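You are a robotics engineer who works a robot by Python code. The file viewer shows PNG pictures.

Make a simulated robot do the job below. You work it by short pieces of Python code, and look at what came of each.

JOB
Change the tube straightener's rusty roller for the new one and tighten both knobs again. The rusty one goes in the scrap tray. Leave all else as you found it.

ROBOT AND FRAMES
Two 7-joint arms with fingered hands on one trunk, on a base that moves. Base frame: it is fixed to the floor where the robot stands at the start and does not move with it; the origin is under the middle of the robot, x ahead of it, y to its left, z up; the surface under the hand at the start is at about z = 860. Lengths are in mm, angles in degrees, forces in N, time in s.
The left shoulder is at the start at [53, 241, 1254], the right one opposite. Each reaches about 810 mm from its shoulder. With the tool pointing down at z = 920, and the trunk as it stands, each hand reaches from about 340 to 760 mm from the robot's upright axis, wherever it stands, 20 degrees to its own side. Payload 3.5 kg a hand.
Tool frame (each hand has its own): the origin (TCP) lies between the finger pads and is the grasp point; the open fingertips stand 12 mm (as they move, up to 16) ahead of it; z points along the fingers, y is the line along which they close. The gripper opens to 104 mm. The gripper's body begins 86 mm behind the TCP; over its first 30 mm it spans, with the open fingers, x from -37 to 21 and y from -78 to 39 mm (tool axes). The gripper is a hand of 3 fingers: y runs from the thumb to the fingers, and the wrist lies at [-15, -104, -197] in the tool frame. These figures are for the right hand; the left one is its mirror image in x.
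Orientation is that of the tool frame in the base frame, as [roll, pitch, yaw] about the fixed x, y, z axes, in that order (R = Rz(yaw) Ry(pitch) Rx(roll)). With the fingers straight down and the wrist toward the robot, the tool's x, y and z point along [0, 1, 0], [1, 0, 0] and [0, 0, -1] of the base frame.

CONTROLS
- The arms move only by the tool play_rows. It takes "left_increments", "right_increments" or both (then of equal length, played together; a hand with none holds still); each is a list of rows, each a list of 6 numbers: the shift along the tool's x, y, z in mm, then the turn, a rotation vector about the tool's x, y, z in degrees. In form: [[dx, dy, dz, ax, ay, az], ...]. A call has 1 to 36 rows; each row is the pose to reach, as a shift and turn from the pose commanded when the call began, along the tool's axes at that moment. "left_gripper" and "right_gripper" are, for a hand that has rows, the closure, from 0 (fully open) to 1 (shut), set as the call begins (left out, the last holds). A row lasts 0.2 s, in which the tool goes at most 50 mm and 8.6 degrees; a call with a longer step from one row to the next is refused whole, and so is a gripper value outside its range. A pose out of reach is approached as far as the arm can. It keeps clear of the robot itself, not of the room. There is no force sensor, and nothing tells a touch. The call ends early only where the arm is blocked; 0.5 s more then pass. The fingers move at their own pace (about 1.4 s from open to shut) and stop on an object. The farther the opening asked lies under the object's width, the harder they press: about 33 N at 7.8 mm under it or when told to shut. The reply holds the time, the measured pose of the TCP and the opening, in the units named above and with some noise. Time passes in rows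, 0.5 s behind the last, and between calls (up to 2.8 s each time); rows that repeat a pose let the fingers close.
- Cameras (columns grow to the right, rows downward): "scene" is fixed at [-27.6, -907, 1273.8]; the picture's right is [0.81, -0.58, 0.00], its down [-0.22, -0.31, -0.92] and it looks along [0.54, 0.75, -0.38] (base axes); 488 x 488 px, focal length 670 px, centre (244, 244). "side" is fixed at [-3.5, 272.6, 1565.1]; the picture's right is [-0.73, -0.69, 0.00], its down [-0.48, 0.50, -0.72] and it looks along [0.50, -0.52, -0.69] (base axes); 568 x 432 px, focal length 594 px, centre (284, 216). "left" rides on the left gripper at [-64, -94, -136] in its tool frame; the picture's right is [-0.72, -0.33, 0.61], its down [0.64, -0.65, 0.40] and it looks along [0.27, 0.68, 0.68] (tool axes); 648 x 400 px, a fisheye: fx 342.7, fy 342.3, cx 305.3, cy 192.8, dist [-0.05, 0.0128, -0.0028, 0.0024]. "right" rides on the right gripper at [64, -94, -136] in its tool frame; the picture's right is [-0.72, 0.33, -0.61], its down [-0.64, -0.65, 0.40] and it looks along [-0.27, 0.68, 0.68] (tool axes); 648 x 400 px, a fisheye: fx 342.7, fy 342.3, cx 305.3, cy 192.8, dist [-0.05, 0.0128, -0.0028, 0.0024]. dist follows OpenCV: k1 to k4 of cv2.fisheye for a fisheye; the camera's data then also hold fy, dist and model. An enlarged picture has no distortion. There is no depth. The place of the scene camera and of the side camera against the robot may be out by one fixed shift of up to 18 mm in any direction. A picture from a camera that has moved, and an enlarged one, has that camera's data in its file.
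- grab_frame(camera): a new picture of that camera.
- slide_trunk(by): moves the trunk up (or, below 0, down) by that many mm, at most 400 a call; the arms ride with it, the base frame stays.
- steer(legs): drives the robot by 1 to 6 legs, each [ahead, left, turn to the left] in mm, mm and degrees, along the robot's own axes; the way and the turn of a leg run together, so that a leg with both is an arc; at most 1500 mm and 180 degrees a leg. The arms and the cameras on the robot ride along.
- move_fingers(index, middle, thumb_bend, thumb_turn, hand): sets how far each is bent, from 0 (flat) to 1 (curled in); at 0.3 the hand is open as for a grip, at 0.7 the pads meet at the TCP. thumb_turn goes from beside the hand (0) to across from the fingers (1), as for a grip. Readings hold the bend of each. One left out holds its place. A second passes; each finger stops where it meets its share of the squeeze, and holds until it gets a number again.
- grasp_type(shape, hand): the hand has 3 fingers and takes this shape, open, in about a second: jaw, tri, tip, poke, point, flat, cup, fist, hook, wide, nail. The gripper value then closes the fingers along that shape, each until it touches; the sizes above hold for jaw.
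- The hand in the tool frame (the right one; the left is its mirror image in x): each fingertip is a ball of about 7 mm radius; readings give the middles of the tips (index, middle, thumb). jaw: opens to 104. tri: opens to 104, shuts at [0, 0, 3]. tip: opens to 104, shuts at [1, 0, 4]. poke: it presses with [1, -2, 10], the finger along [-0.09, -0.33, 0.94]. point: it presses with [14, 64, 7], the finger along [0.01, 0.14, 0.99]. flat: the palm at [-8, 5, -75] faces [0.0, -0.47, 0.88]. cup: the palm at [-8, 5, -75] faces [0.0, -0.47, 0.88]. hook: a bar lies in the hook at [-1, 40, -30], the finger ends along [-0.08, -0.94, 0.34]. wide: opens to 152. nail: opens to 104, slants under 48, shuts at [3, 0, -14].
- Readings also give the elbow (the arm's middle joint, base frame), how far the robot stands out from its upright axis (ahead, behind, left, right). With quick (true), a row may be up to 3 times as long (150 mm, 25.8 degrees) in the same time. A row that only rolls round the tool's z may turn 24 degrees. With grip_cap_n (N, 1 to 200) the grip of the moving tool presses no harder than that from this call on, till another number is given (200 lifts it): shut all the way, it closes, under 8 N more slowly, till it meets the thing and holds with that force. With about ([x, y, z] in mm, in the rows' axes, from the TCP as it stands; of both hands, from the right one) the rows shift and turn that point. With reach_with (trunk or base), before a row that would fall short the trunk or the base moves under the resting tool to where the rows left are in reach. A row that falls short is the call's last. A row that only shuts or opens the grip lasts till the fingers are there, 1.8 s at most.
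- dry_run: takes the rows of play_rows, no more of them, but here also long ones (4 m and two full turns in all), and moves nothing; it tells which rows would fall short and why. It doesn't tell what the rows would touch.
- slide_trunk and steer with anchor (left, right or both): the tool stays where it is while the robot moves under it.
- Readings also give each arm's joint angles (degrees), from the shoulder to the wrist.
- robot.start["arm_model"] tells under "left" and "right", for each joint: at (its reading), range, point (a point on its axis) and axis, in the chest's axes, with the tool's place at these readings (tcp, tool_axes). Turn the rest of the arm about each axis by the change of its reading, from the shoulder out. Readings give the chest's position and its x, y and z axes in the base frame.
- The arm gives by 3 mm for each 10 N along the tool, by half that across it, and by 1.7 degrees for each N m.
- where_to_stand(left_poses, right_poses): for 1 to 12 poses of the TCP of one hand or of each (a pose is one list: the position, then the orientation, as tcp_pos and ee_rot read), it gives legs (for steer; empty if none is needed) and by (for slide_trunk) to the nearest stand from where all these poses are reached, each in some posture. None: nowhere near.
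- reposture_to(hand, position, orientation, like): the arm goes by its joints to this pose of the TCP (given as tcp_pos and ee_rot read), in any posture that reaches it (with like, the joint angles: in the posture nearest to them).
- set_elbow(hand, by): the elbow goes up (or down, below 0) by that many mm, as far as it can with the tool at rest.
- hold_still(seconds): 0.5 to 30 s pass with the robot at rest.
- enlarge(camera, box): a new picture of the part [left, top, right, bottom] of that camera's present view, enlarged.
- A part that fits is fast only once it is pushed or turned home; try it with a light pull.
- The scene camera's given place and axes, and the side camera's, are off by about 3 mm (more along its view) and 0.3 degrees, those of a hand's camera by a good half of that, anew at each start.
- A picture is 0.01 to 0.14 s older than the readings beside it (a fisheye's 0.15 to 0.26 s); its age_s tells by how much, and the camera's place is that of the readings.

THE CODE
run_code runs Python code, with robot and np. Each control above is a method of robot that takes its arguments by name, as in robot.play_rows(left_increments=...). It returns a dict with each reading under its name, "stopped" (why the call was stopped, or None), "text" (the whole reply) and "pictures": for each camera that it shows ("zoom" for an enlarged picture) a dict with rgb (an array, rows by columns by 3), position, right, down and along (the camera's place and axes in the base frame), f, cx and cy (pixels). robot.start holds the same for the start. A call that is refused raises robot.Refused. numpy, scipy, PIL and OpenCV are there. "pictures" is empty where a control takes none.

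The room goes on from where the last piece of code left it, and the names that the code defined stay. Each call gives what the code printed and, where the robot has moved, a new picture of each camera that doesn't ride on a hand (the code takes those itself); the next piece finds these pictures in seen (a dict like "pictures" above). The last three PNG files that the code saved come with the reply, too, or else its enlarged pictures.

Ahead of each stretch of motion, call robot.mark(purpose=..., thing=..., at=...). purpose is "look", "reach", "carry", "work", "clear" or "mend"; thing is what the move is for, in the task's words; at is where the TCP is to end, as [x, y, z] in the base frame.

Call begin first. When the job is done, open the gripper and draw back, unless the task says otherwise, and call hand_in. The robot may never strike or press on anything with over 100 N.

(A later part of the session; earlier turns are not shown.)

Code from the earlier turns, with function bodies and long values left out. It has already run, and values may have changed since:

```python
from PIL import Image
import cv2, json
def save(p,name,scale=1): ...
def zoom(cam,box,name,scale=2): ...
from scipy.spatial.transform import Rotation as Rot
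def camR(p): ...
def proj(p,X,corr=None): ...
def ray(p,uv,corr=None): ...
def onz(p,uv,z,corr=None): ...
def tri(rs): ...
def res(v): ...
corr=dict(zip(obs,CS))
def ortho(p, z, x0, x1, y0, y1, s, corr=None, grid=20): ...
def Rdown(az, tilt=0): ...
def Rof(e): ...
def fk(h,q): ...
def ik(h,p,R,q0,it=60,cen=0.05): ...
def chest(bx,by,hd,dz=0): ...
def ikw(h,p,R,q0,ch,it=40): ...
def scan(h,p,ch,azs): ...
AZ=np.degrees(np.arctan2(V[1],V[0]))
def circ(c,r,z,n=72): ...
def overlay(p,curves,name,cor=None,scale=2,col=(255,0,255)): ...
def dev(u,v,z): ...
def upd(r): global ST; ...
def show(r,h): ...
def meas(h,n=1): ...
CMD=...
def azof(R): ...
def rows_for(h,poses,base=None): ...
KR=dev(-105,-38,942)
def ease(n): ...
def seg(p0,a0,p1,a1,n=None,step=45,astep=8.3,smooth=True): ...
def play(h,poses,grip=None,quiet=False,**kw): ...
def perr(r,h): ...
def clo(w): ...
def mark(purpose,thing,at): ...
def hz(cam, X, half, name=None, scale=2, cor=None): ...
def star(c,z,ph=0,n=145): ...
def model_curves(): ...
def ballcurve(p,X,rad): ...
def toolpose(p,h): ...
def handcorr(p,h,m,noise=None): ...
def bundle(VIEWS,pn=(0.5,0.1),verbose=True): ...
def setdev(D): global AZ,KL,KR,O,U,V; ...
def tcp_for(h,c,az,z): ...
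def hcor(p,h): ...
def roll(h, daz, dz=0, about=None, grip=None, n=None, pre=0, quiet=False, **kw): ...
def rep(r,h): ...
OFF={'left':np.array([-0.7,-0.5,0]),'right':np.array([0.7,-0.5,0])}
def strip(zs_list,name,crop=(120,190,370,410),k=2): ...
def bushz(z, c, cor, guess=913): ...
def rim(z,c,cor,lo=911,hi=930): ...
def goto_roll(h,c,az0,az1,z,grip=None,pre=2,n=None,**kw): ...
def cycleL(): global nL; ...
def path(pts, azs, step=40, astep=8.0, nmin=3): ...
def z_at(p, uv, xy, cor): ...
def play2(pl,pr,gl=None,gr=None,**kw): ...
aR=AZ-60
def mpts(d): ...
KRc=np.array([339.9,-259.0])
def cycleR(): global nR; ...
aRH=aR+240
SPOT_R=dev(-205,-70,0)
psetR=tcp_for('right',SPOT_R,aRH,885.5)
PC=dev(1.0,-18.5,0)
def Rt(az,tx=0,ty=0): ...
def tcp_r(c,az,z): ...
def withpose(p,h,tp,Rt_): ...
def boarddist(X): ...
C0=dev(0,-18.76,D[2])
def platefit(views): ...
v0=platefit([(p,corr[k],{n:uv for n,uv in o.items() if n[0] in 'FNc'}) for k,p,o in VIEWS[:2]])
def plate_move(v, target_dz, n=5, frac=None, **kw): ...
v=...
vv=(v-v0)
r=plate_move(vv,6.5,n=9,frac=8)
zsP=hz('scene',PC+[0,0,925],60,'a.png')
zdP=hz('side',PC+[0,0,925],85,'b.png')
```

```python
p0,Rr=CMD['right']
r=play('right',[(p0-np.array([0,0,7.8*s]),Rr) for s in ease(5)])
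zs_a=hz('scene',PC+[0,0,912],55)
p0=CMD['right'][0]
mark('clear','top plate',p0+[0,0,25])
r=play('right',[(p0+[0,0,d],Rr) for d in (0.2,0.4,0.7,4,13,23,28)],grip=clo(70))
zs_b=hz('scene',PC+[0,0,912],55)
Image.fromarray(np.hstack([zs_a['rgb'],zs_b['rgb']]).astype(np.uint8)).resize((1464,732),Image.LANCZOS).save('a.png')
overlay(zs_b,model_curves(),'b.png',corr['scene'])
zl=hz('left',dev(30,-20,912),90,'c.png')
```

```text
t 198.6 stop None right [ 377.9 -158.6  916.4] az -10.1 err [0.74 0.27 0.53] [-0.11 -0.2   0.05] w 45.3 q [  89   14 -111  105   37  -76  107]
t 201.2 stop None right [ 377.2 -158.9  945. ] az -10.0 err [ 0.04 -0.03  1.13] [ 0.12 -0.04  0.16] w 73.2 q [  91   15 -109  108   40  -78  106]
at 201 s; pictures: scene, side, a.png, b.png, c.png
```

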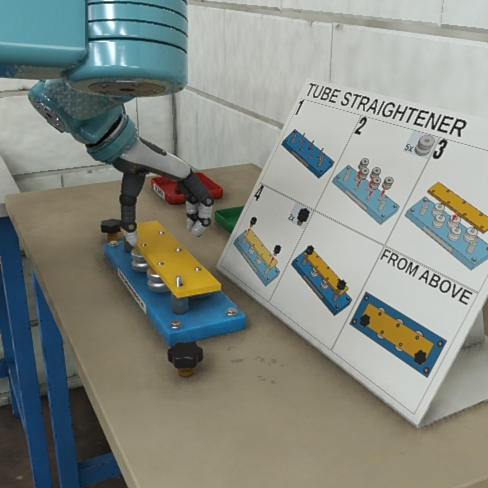

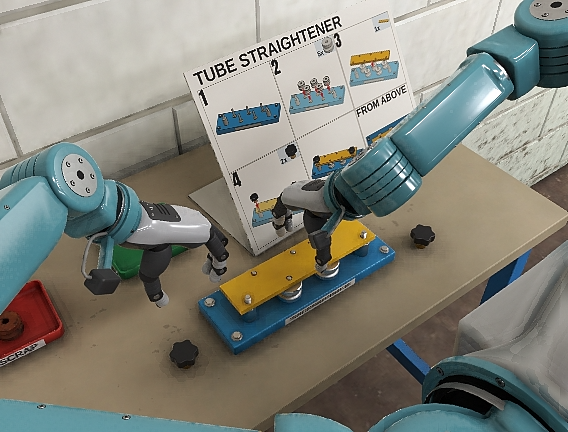

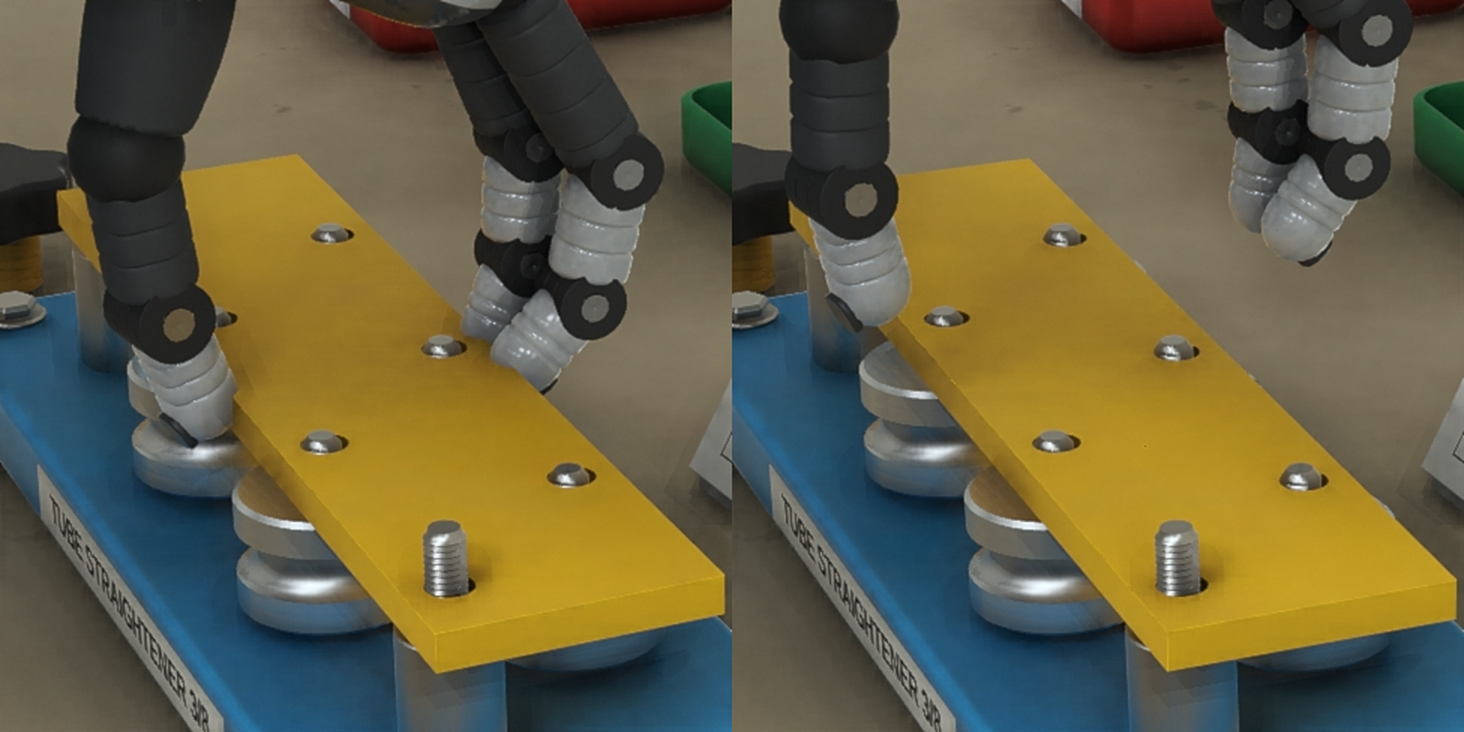

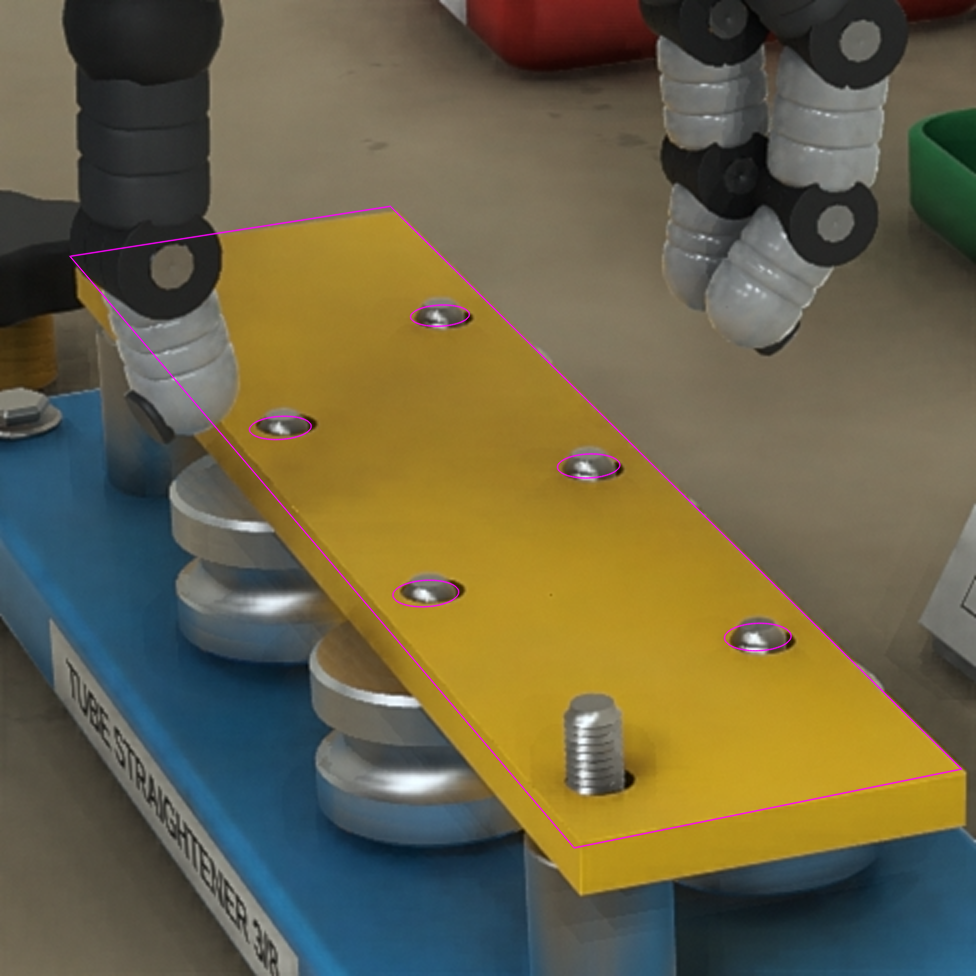

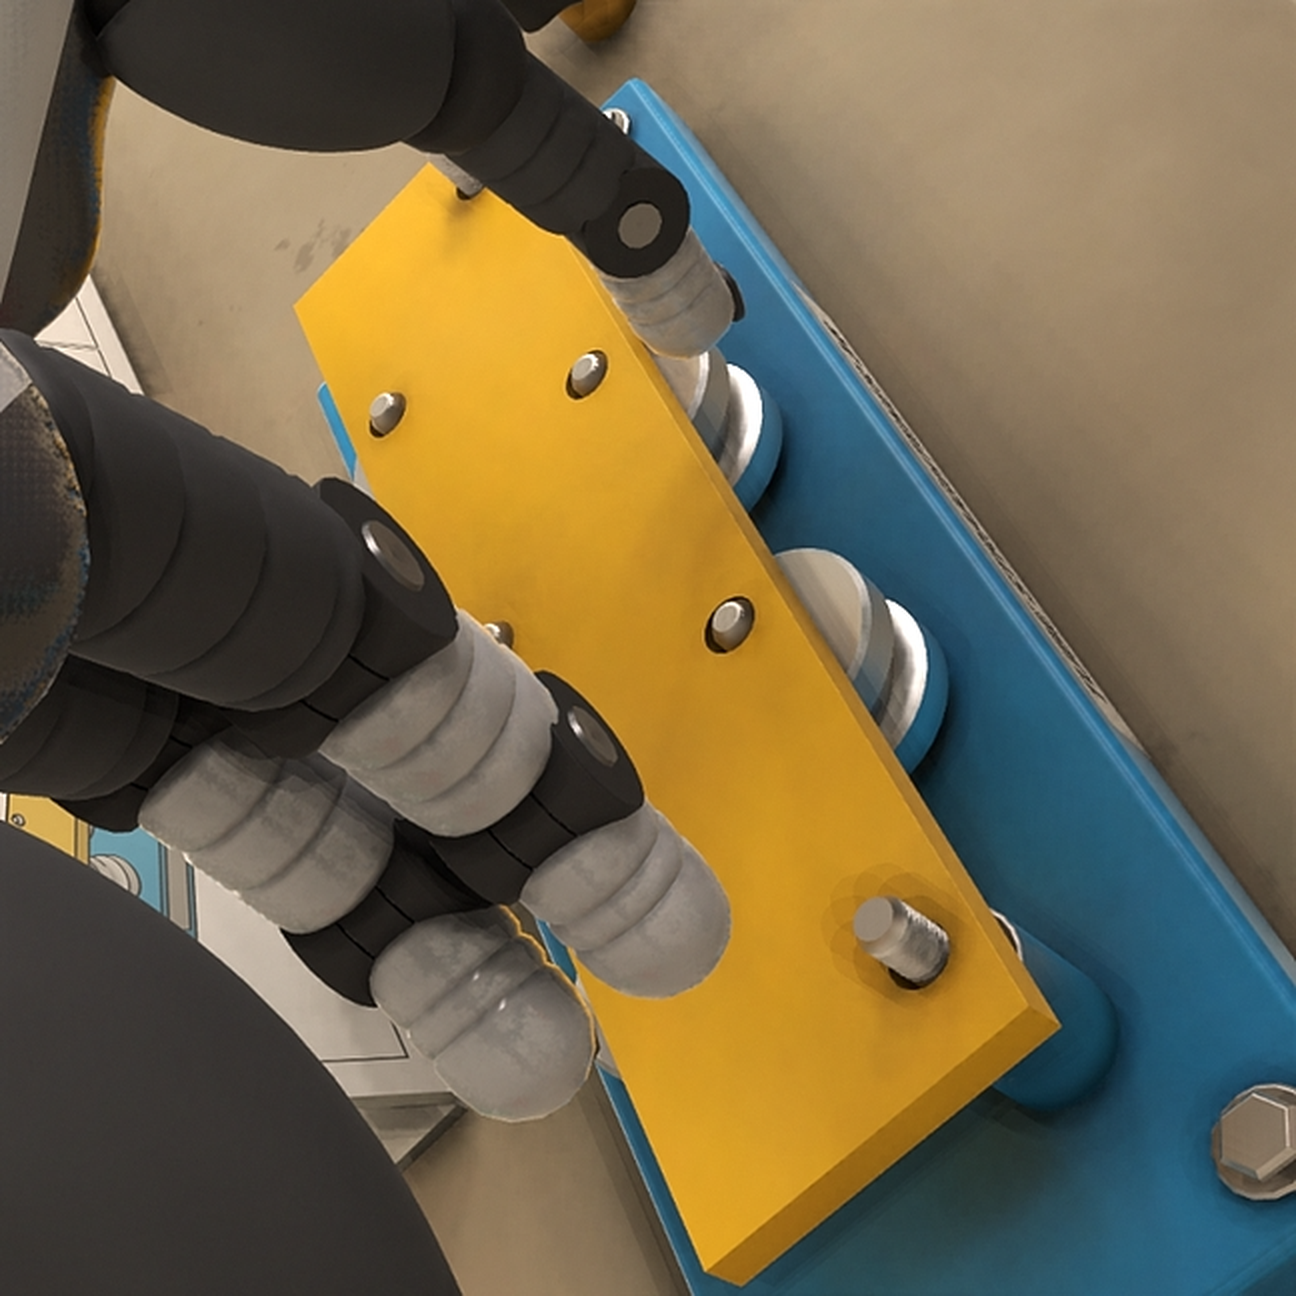

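```python
p0=CMD['right'][0]
mark('reach','right knob',psetR)
poses=path([p0,PC+[0,0,985],psetR+[0,0,95],psetR+[0,0,31]],[AZ+0.5,AZ+10,aRH-45,aRH],astep=8.4,step=40)+[(psetR+[0,0,30],Rdown(aRH))]
print(len(poses),[min(round(boarddist(p+R@np.array(x))) for p,R in poses) for x in ([0,55,-35],[64,-94,-136],[-15,-104,-197])])
r=play('right',poses,grip=clo(54))
zRk2=hz('right',np.r_[SPOT_R[:2],885],60)
def knobfit_img(z,c,ztop,cor,ph0=0):
    # fit centre and lobe phase of a standing knob to its dark outline
    im=np.asarray(z['rgb']).astype(np.float32); dark=(im.max(2)<75).astype(np.float32); dark=cv2.GaussianBlur(dark,(0,0),2)
    def mask(v):
        m=np.zeros(dark.shape,np.uint8)
        for zz in np.linspace(ztop-13.5,ztop-0.7,8):
            uv=proj(z,star(v[:2],zz,v[2]),cor)-0.5; cv2.fillPoly(m,[(uv*16).astype(np.int32)],255,cv2.LINE_AA,4)
        return m.astype(np.float32)/255
    from scipy.optimize import minimize
    roi=cv2.dilate(mask([c[0],c[1],0]),np.ones((41,41)))>0
    best=None
    for ph in (-20,0,20):
        s=minimize(lambda v:((mask(v)-dark)**2)[roi].sum(),[c[0],c[1],ph],method='Nelder-Mead',options=dict(initial_simplex=np.array([[c[0],c[1],ph]])+np.vstack([np.zeros(3),np.diag([1.5,1.5,8])]),xatol=0.05,fatol=1))
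        if best is None or s.fun<best.fun: best=s
    return best.x
kv=knobfit_img(zRk2,SPOT_R,888.4,hcor(zRk2,'right')); print(kv,SPOT_R)
overlay(zRk2,[star(kv,887.7,kv[2])],'a.png',hcor(zRk2,'right'))
zs=hz('scene',np.r_[SPOT_R[:2],885],40); overlay(zs,[star(kv,887.7,kv[2]),circ(kv,9,859.3)],'b.png',corr['scene'])
zd=hz('side',np.r_[SPOT_R[:2],885],30); overlay(zd,[star(kv,887.7,kv[2]),circ(kv,9,859.3)],'c.png',corr['side'])
```

```text
30 [69, 123, 127]
t 207.6 stop None right [ 290.  -349.9  914. ] az 169.0 err [ 0.55  0.71 -1.5 ] [ 0.2  -0.04 -0.41] w 53.3 q [  89   30 -108   77  116  -94 -136]
[ 290.38 -353.59    8.4 ] [ 289.81 -351.39    0.  ]
at 208 s; pictures: scene, side, a.png, b.png, c.png
```

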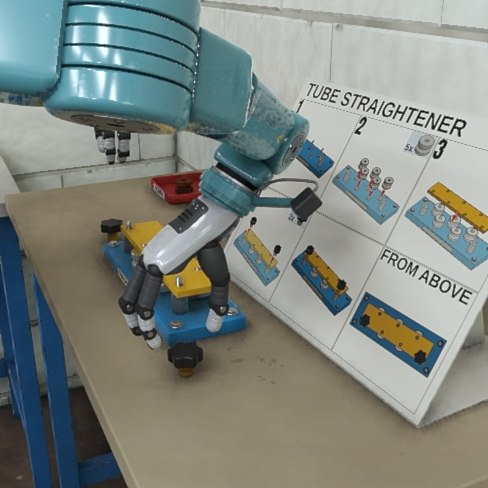

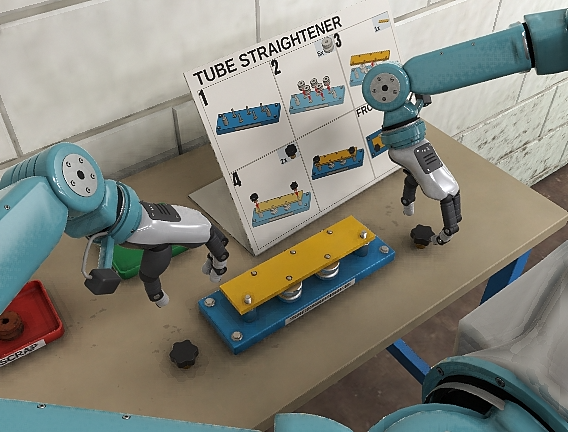

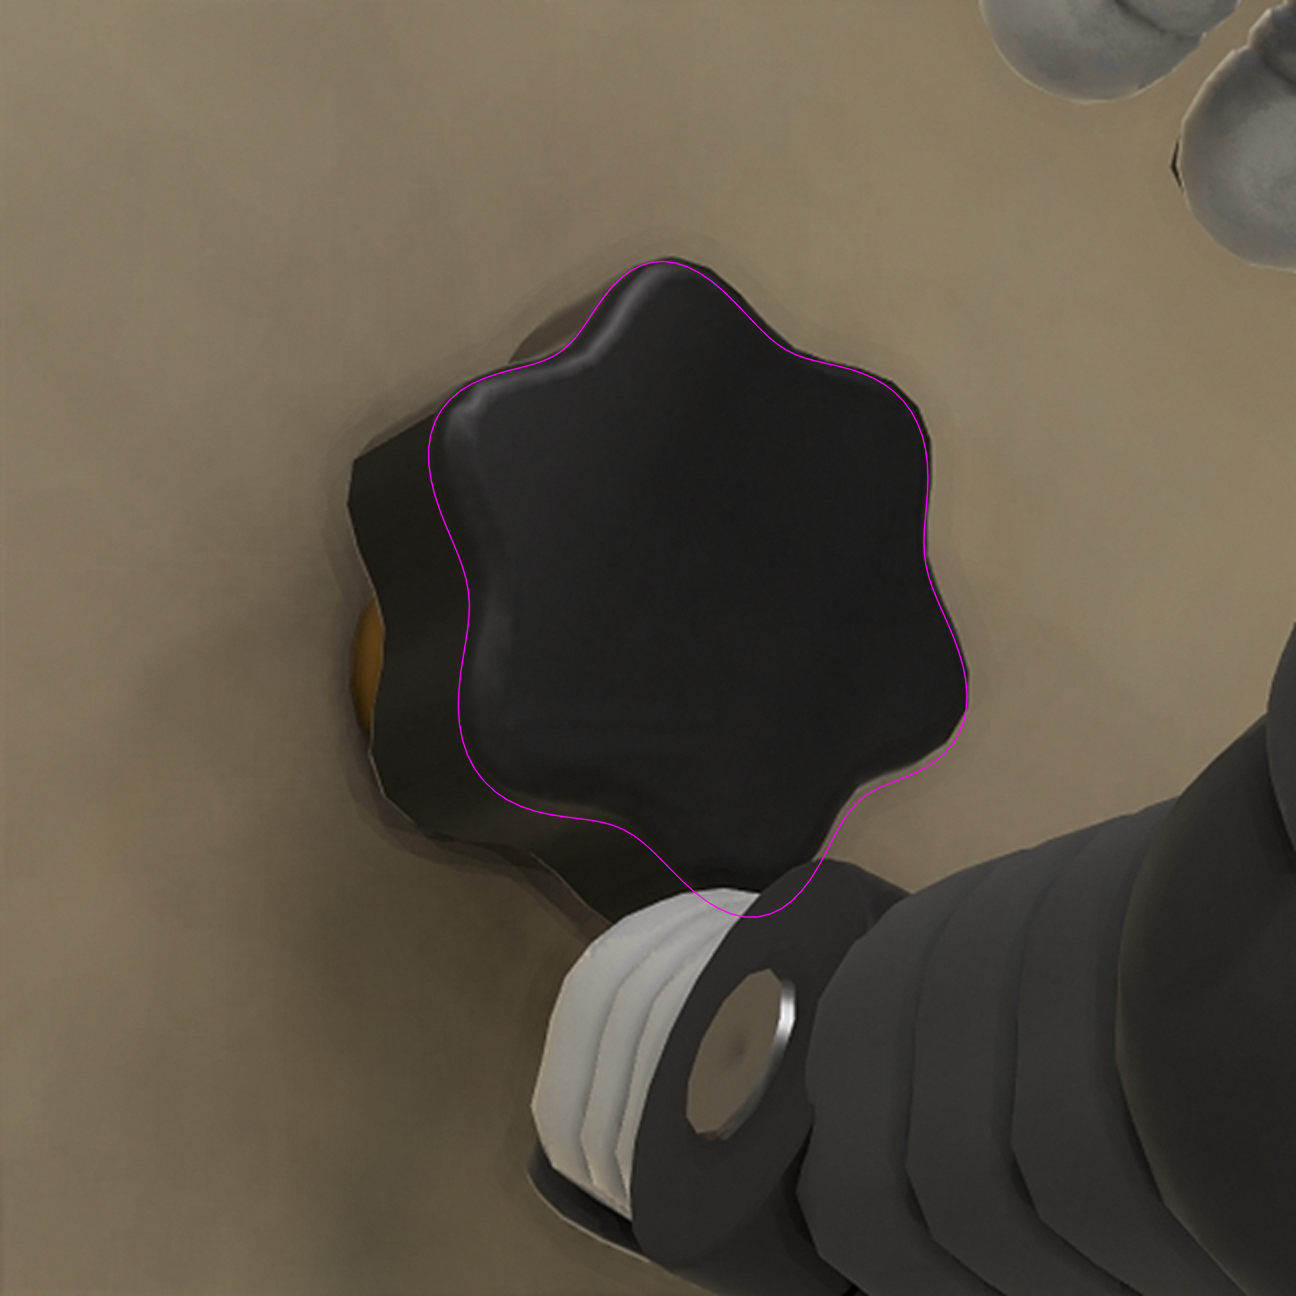

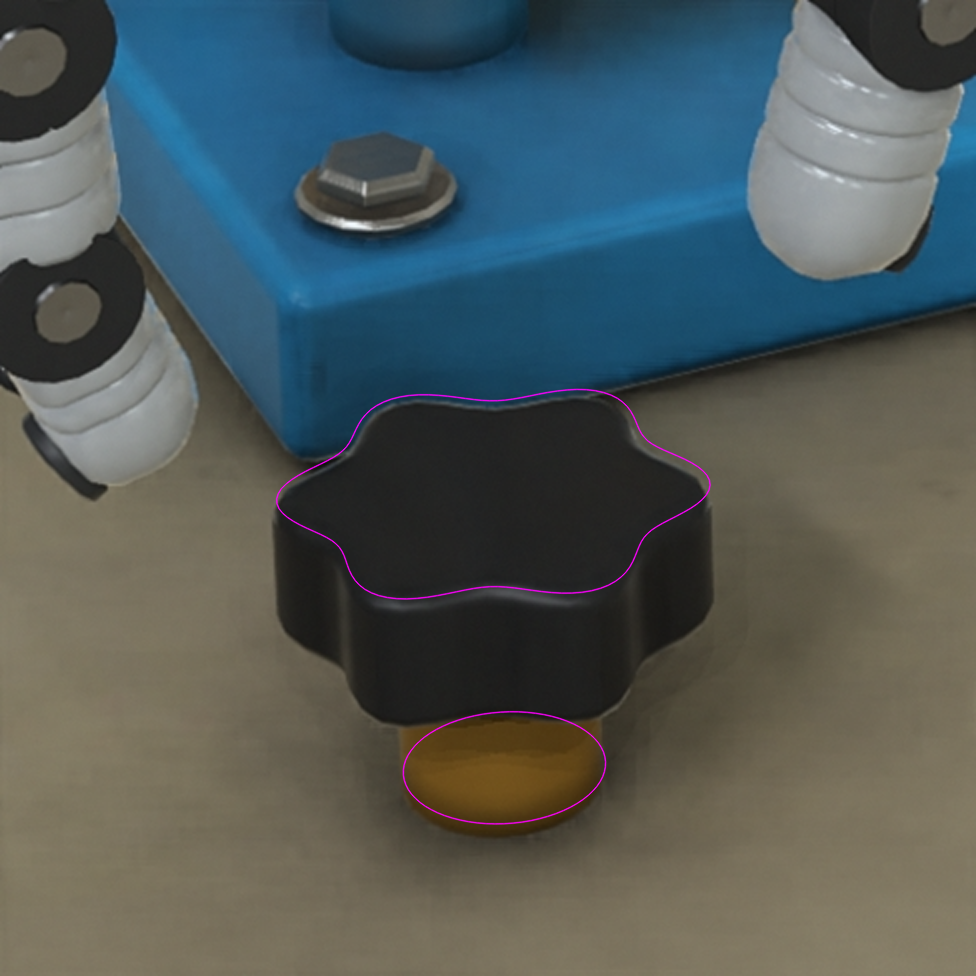

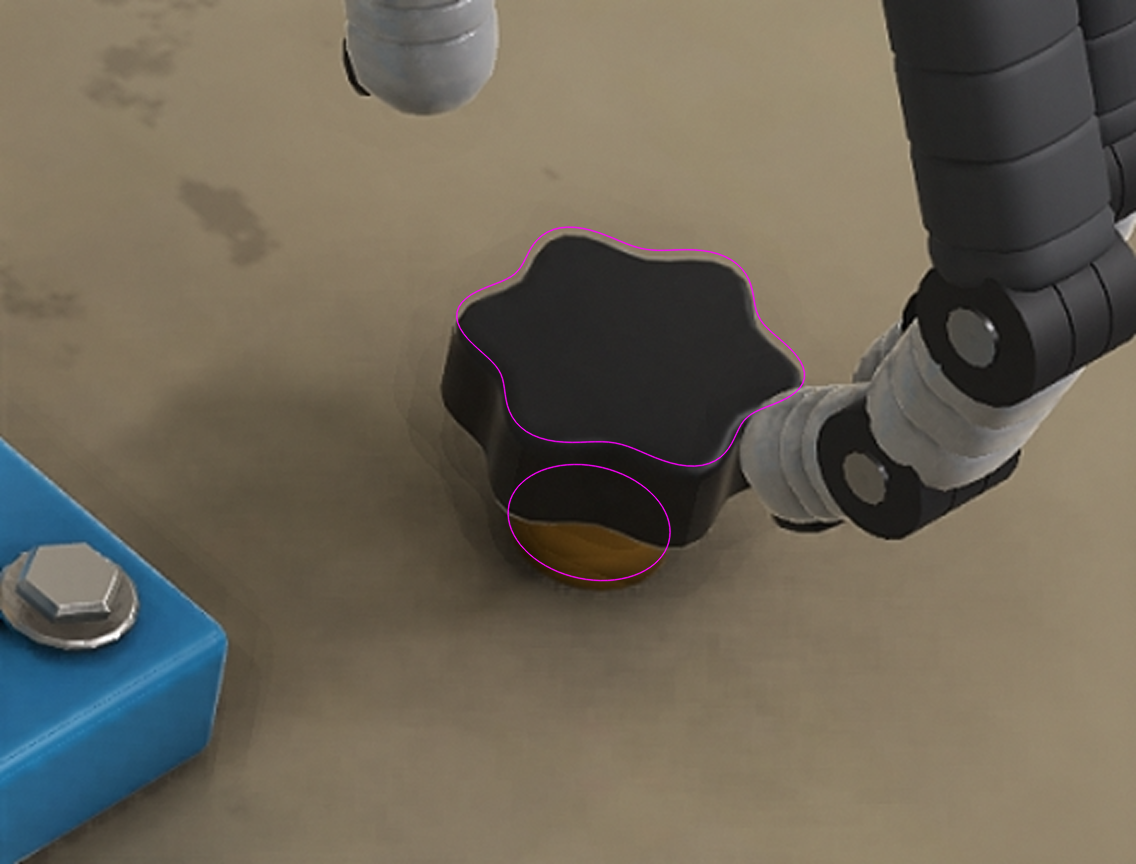

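```python
pk=tcp_for('right',[290.2,-353.2],aRH,884.6)
mark('reach','right knob',pk)
r=play('right',seg(CMD['right'][0],aRH,pk,aRH,n=5))
r=play('right',[CMD['right']],grip=clo(17)); print(r['right_fingertips'])
hovK=tcp_for('right',KRc,aRH,955.5)
mark('carry','right knob',hovK-[0,0,11])
poses=path([pk,pk+[0,0,85],hovK+[0,0,22],hovK+[0,0,1]],[aRH]*4,step=30)+[(hovK+[0,0,.3],Rdown(aRH)),(hovK,Rdown(aRH))]
r=play('right',poses); print(r['right_fingertips'])
kc=lambda c,zb:[circ(c,9,zb),circ(c,9,zb+15),star(c,zb+28.7,8)]
zsK=hz('scene',KR,40); overlay(zsK,kc(KRc,928.8),'a.png',corr['scene'])
zdK=hz('side',KR,30); overlay(zdK,kc(KRc,928.8),'b.png',corr['side'])
zlK=hz('left',KR,35); overlay(zlK,kc(KRc,928.8)+[circ(KRc,4,913)],'c.png',hcor(zlK,'left'))
```

```text
t 209.0 stop None right [ 290.1 -352.5  885.5] az 169.0 err [ 0.26 -0.08  0.9 ] [ 0.2  -0.04 -0.41] w 53.3 q [  86   29 -108   74  114  -92 -138]
t 210.3 stop None right [ 289.9 -352.5  885.2] az 169.0 err [ 0.06 -0.08  0.6 ] [ 0.2  -0.04 -0.41] w 22.5 q [  86   29 -108   74  114  -92 -138]
[[3.0, 21.2, 4.2], [-11.5, 17.7, 3.1], [0.9, -21.4, 2.8]]
t 212.9 stop None right [ 339.7 -259.6  955.2] az 169.0 err [ 0.16 -1.38 -0.3 ] [ 0.1  -0.02 -0.41] w 22.6 q [  91   12 -105   60  122  -99 -133]
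[[6.0, 21.0, 4.6], [-11.5, 17.7, 3.1], [0.2, -21.9, 2.6]]
at 213 s; pictures: scene, side, a.png, b.png, c.png
```

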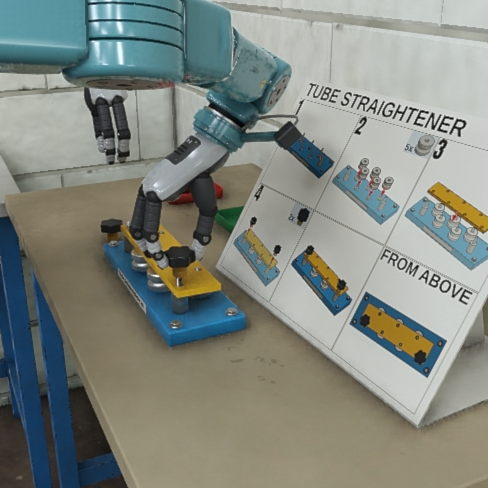

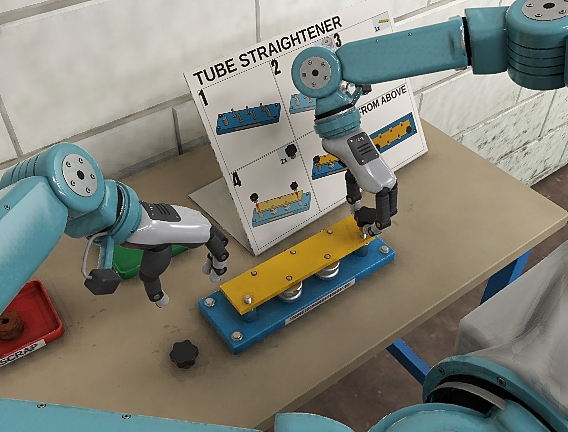

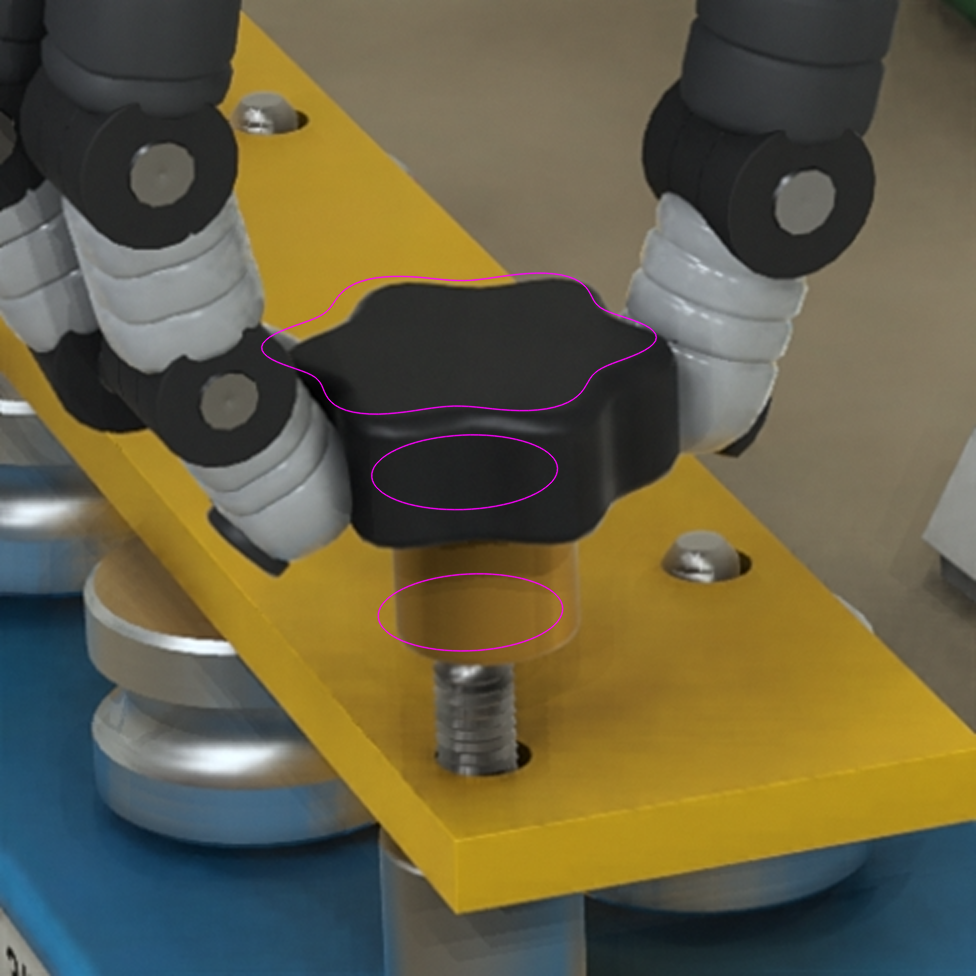

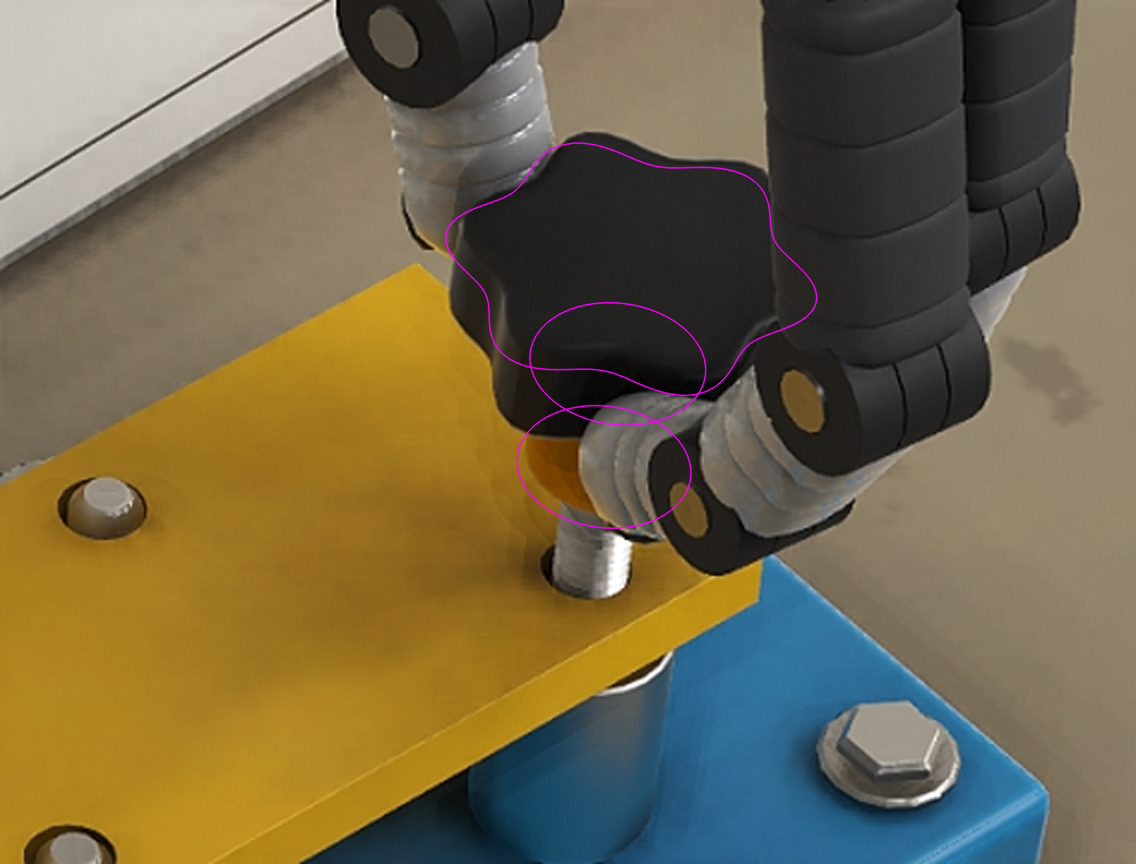

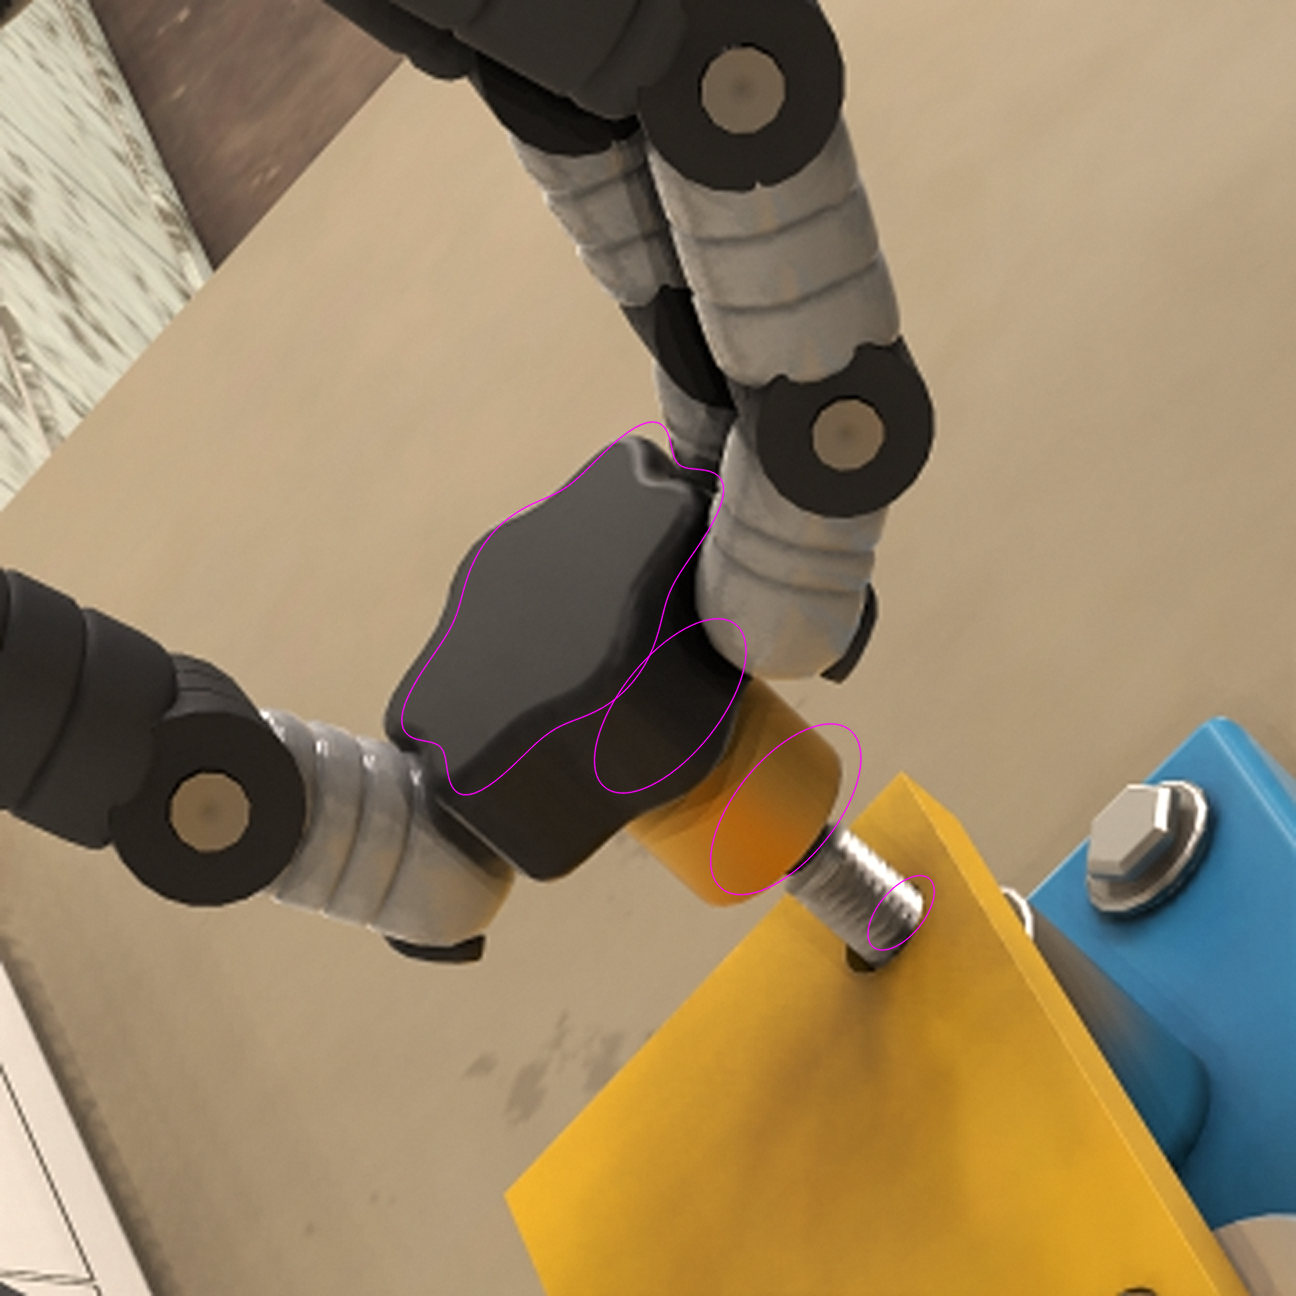

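```python
cK=np.array([-0.6,2.2,0])
poses=[(hovK+cK*s-[0,0,dz],Rdown(aRH)) for s,dz in ((0.55,0.2),(1,0.8),(1,2),(1,4),(1,6),(1,8),(1,10),(1,11.5))]
r=play('right',poses); print(r['right_fingertips'])
zsK=hz('scene',KR,40); overlay(zsK,kc(KRc,918),'a.png',corr['scene']); print(rim(zsK,KR,corr['scene']))
zdK=hz('side',KR,30); overlay(zdK,kc(KRc,918),'b.png',corr['side'])
```

```text
t 214.8 stop None right [ 339.3 -255.1  945.4] az 169.0 err [0.36 0.92 1.4 ] [ 0.08 -0.12 -0.41] w 22.4 q [  90   12 -105   60  121  -98 -133]
[[6.6, 19.9, 5.8], [-11.8, 17.0, 2.8], [0.2, -21.9, 2.6]]
(917.7, 16.31)
at 215 s; pictures: scene, side, a.png, b.png
```

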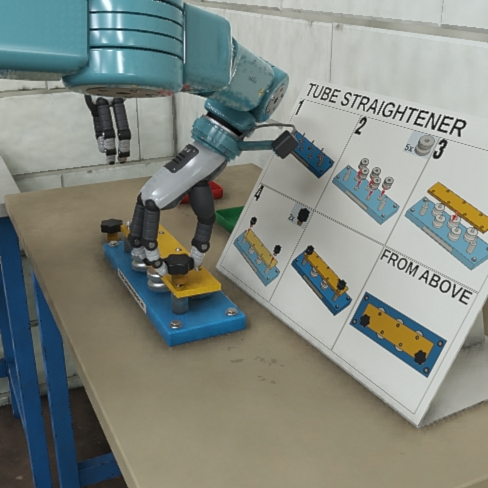

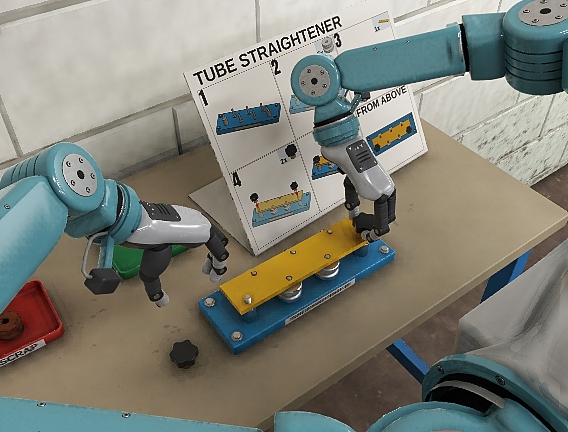

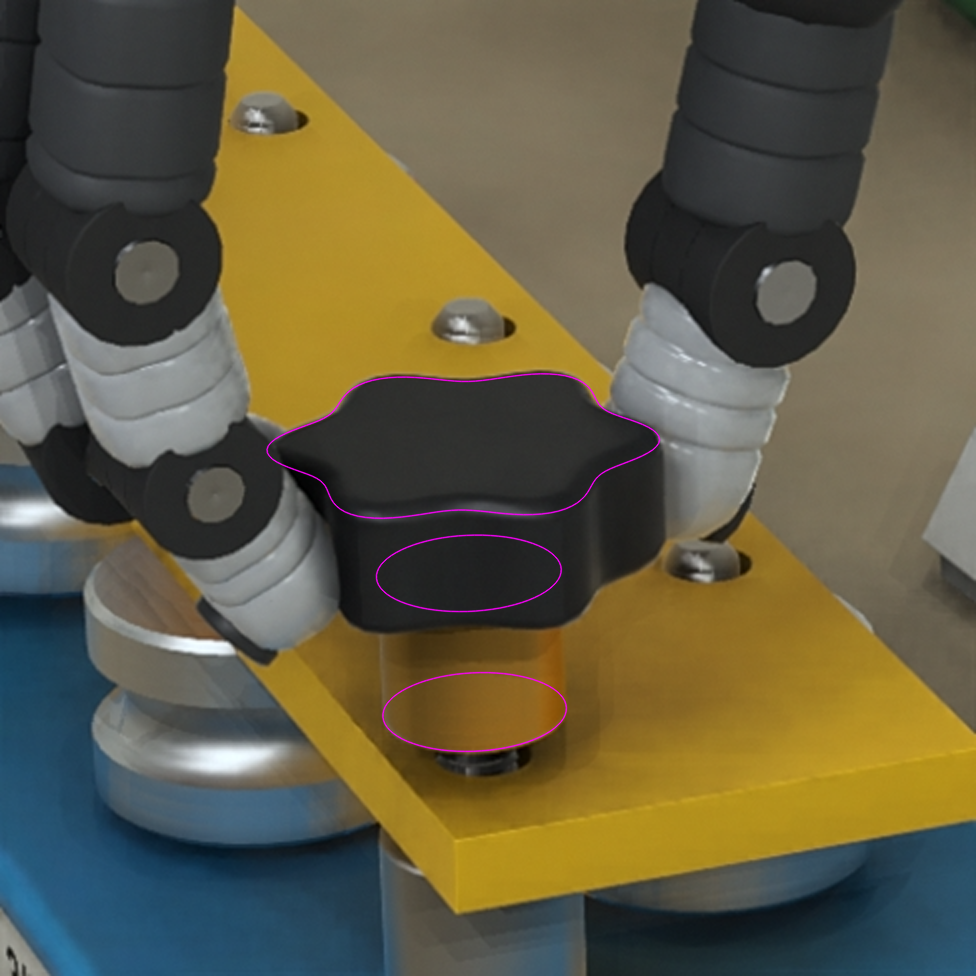

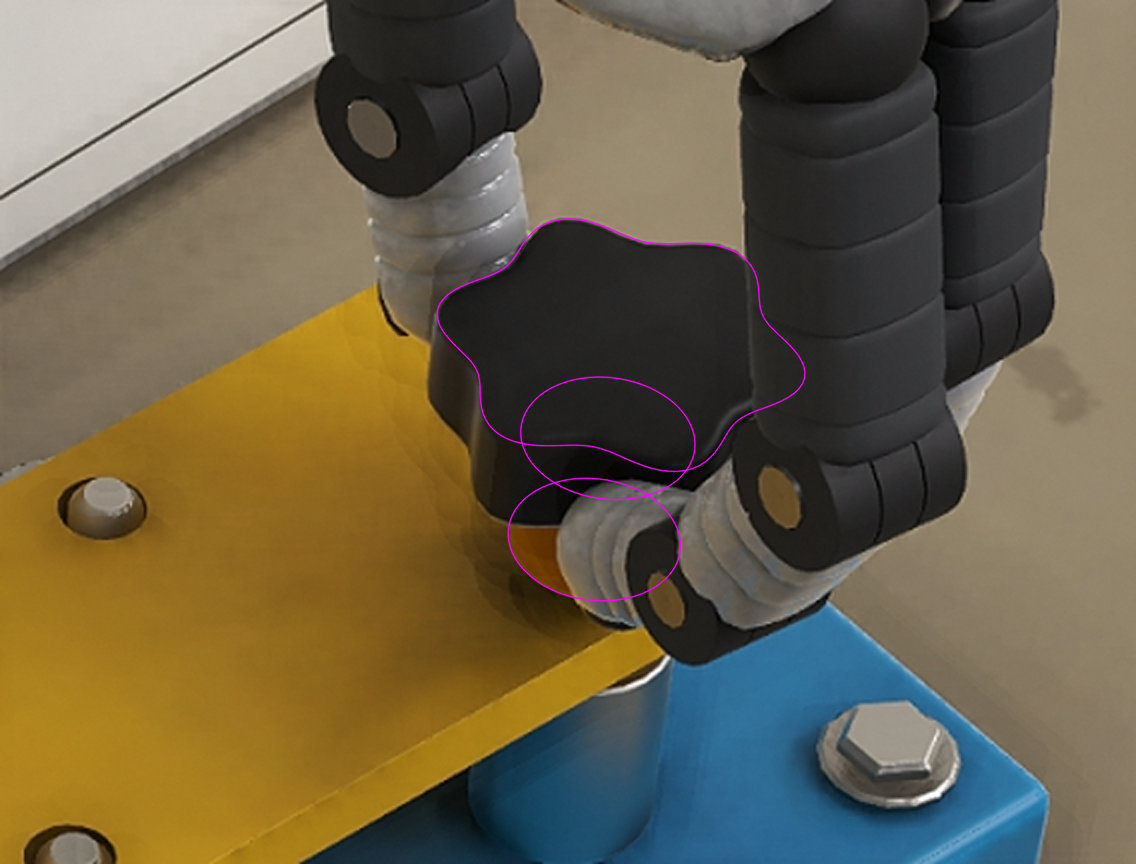

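```python
OFF['right']=np.array([1.8,-1.0,0])
mark('work','right knob',CMD['right'][0])
r=goto_roll('right',KRc,aRH,aR,942.6,pre=1)
z1=hz('scene',KR,40); print(rim(z1,KR,corr['scene']))
strip([zsK,z1],'a.png',crop=(120,170,370,440))
zl=hz('left',KR,35,'b.png')
```

```text
t 218.5 stop None right [ 337.1 -261.3  943.9] az -70.1 err [-1.43 -0.76  1.3 ] [-0.2  -0.92  0.48] w 22.4 q [  88   16 -104  104   60 -108  149] tips [  7.4  20.8   4.  -10.3  16.9   3.5   0.9 -22.9   2.2]
(916.9, 12.92)
at 218 s; pictures: scene, side, a.png, b.png
```

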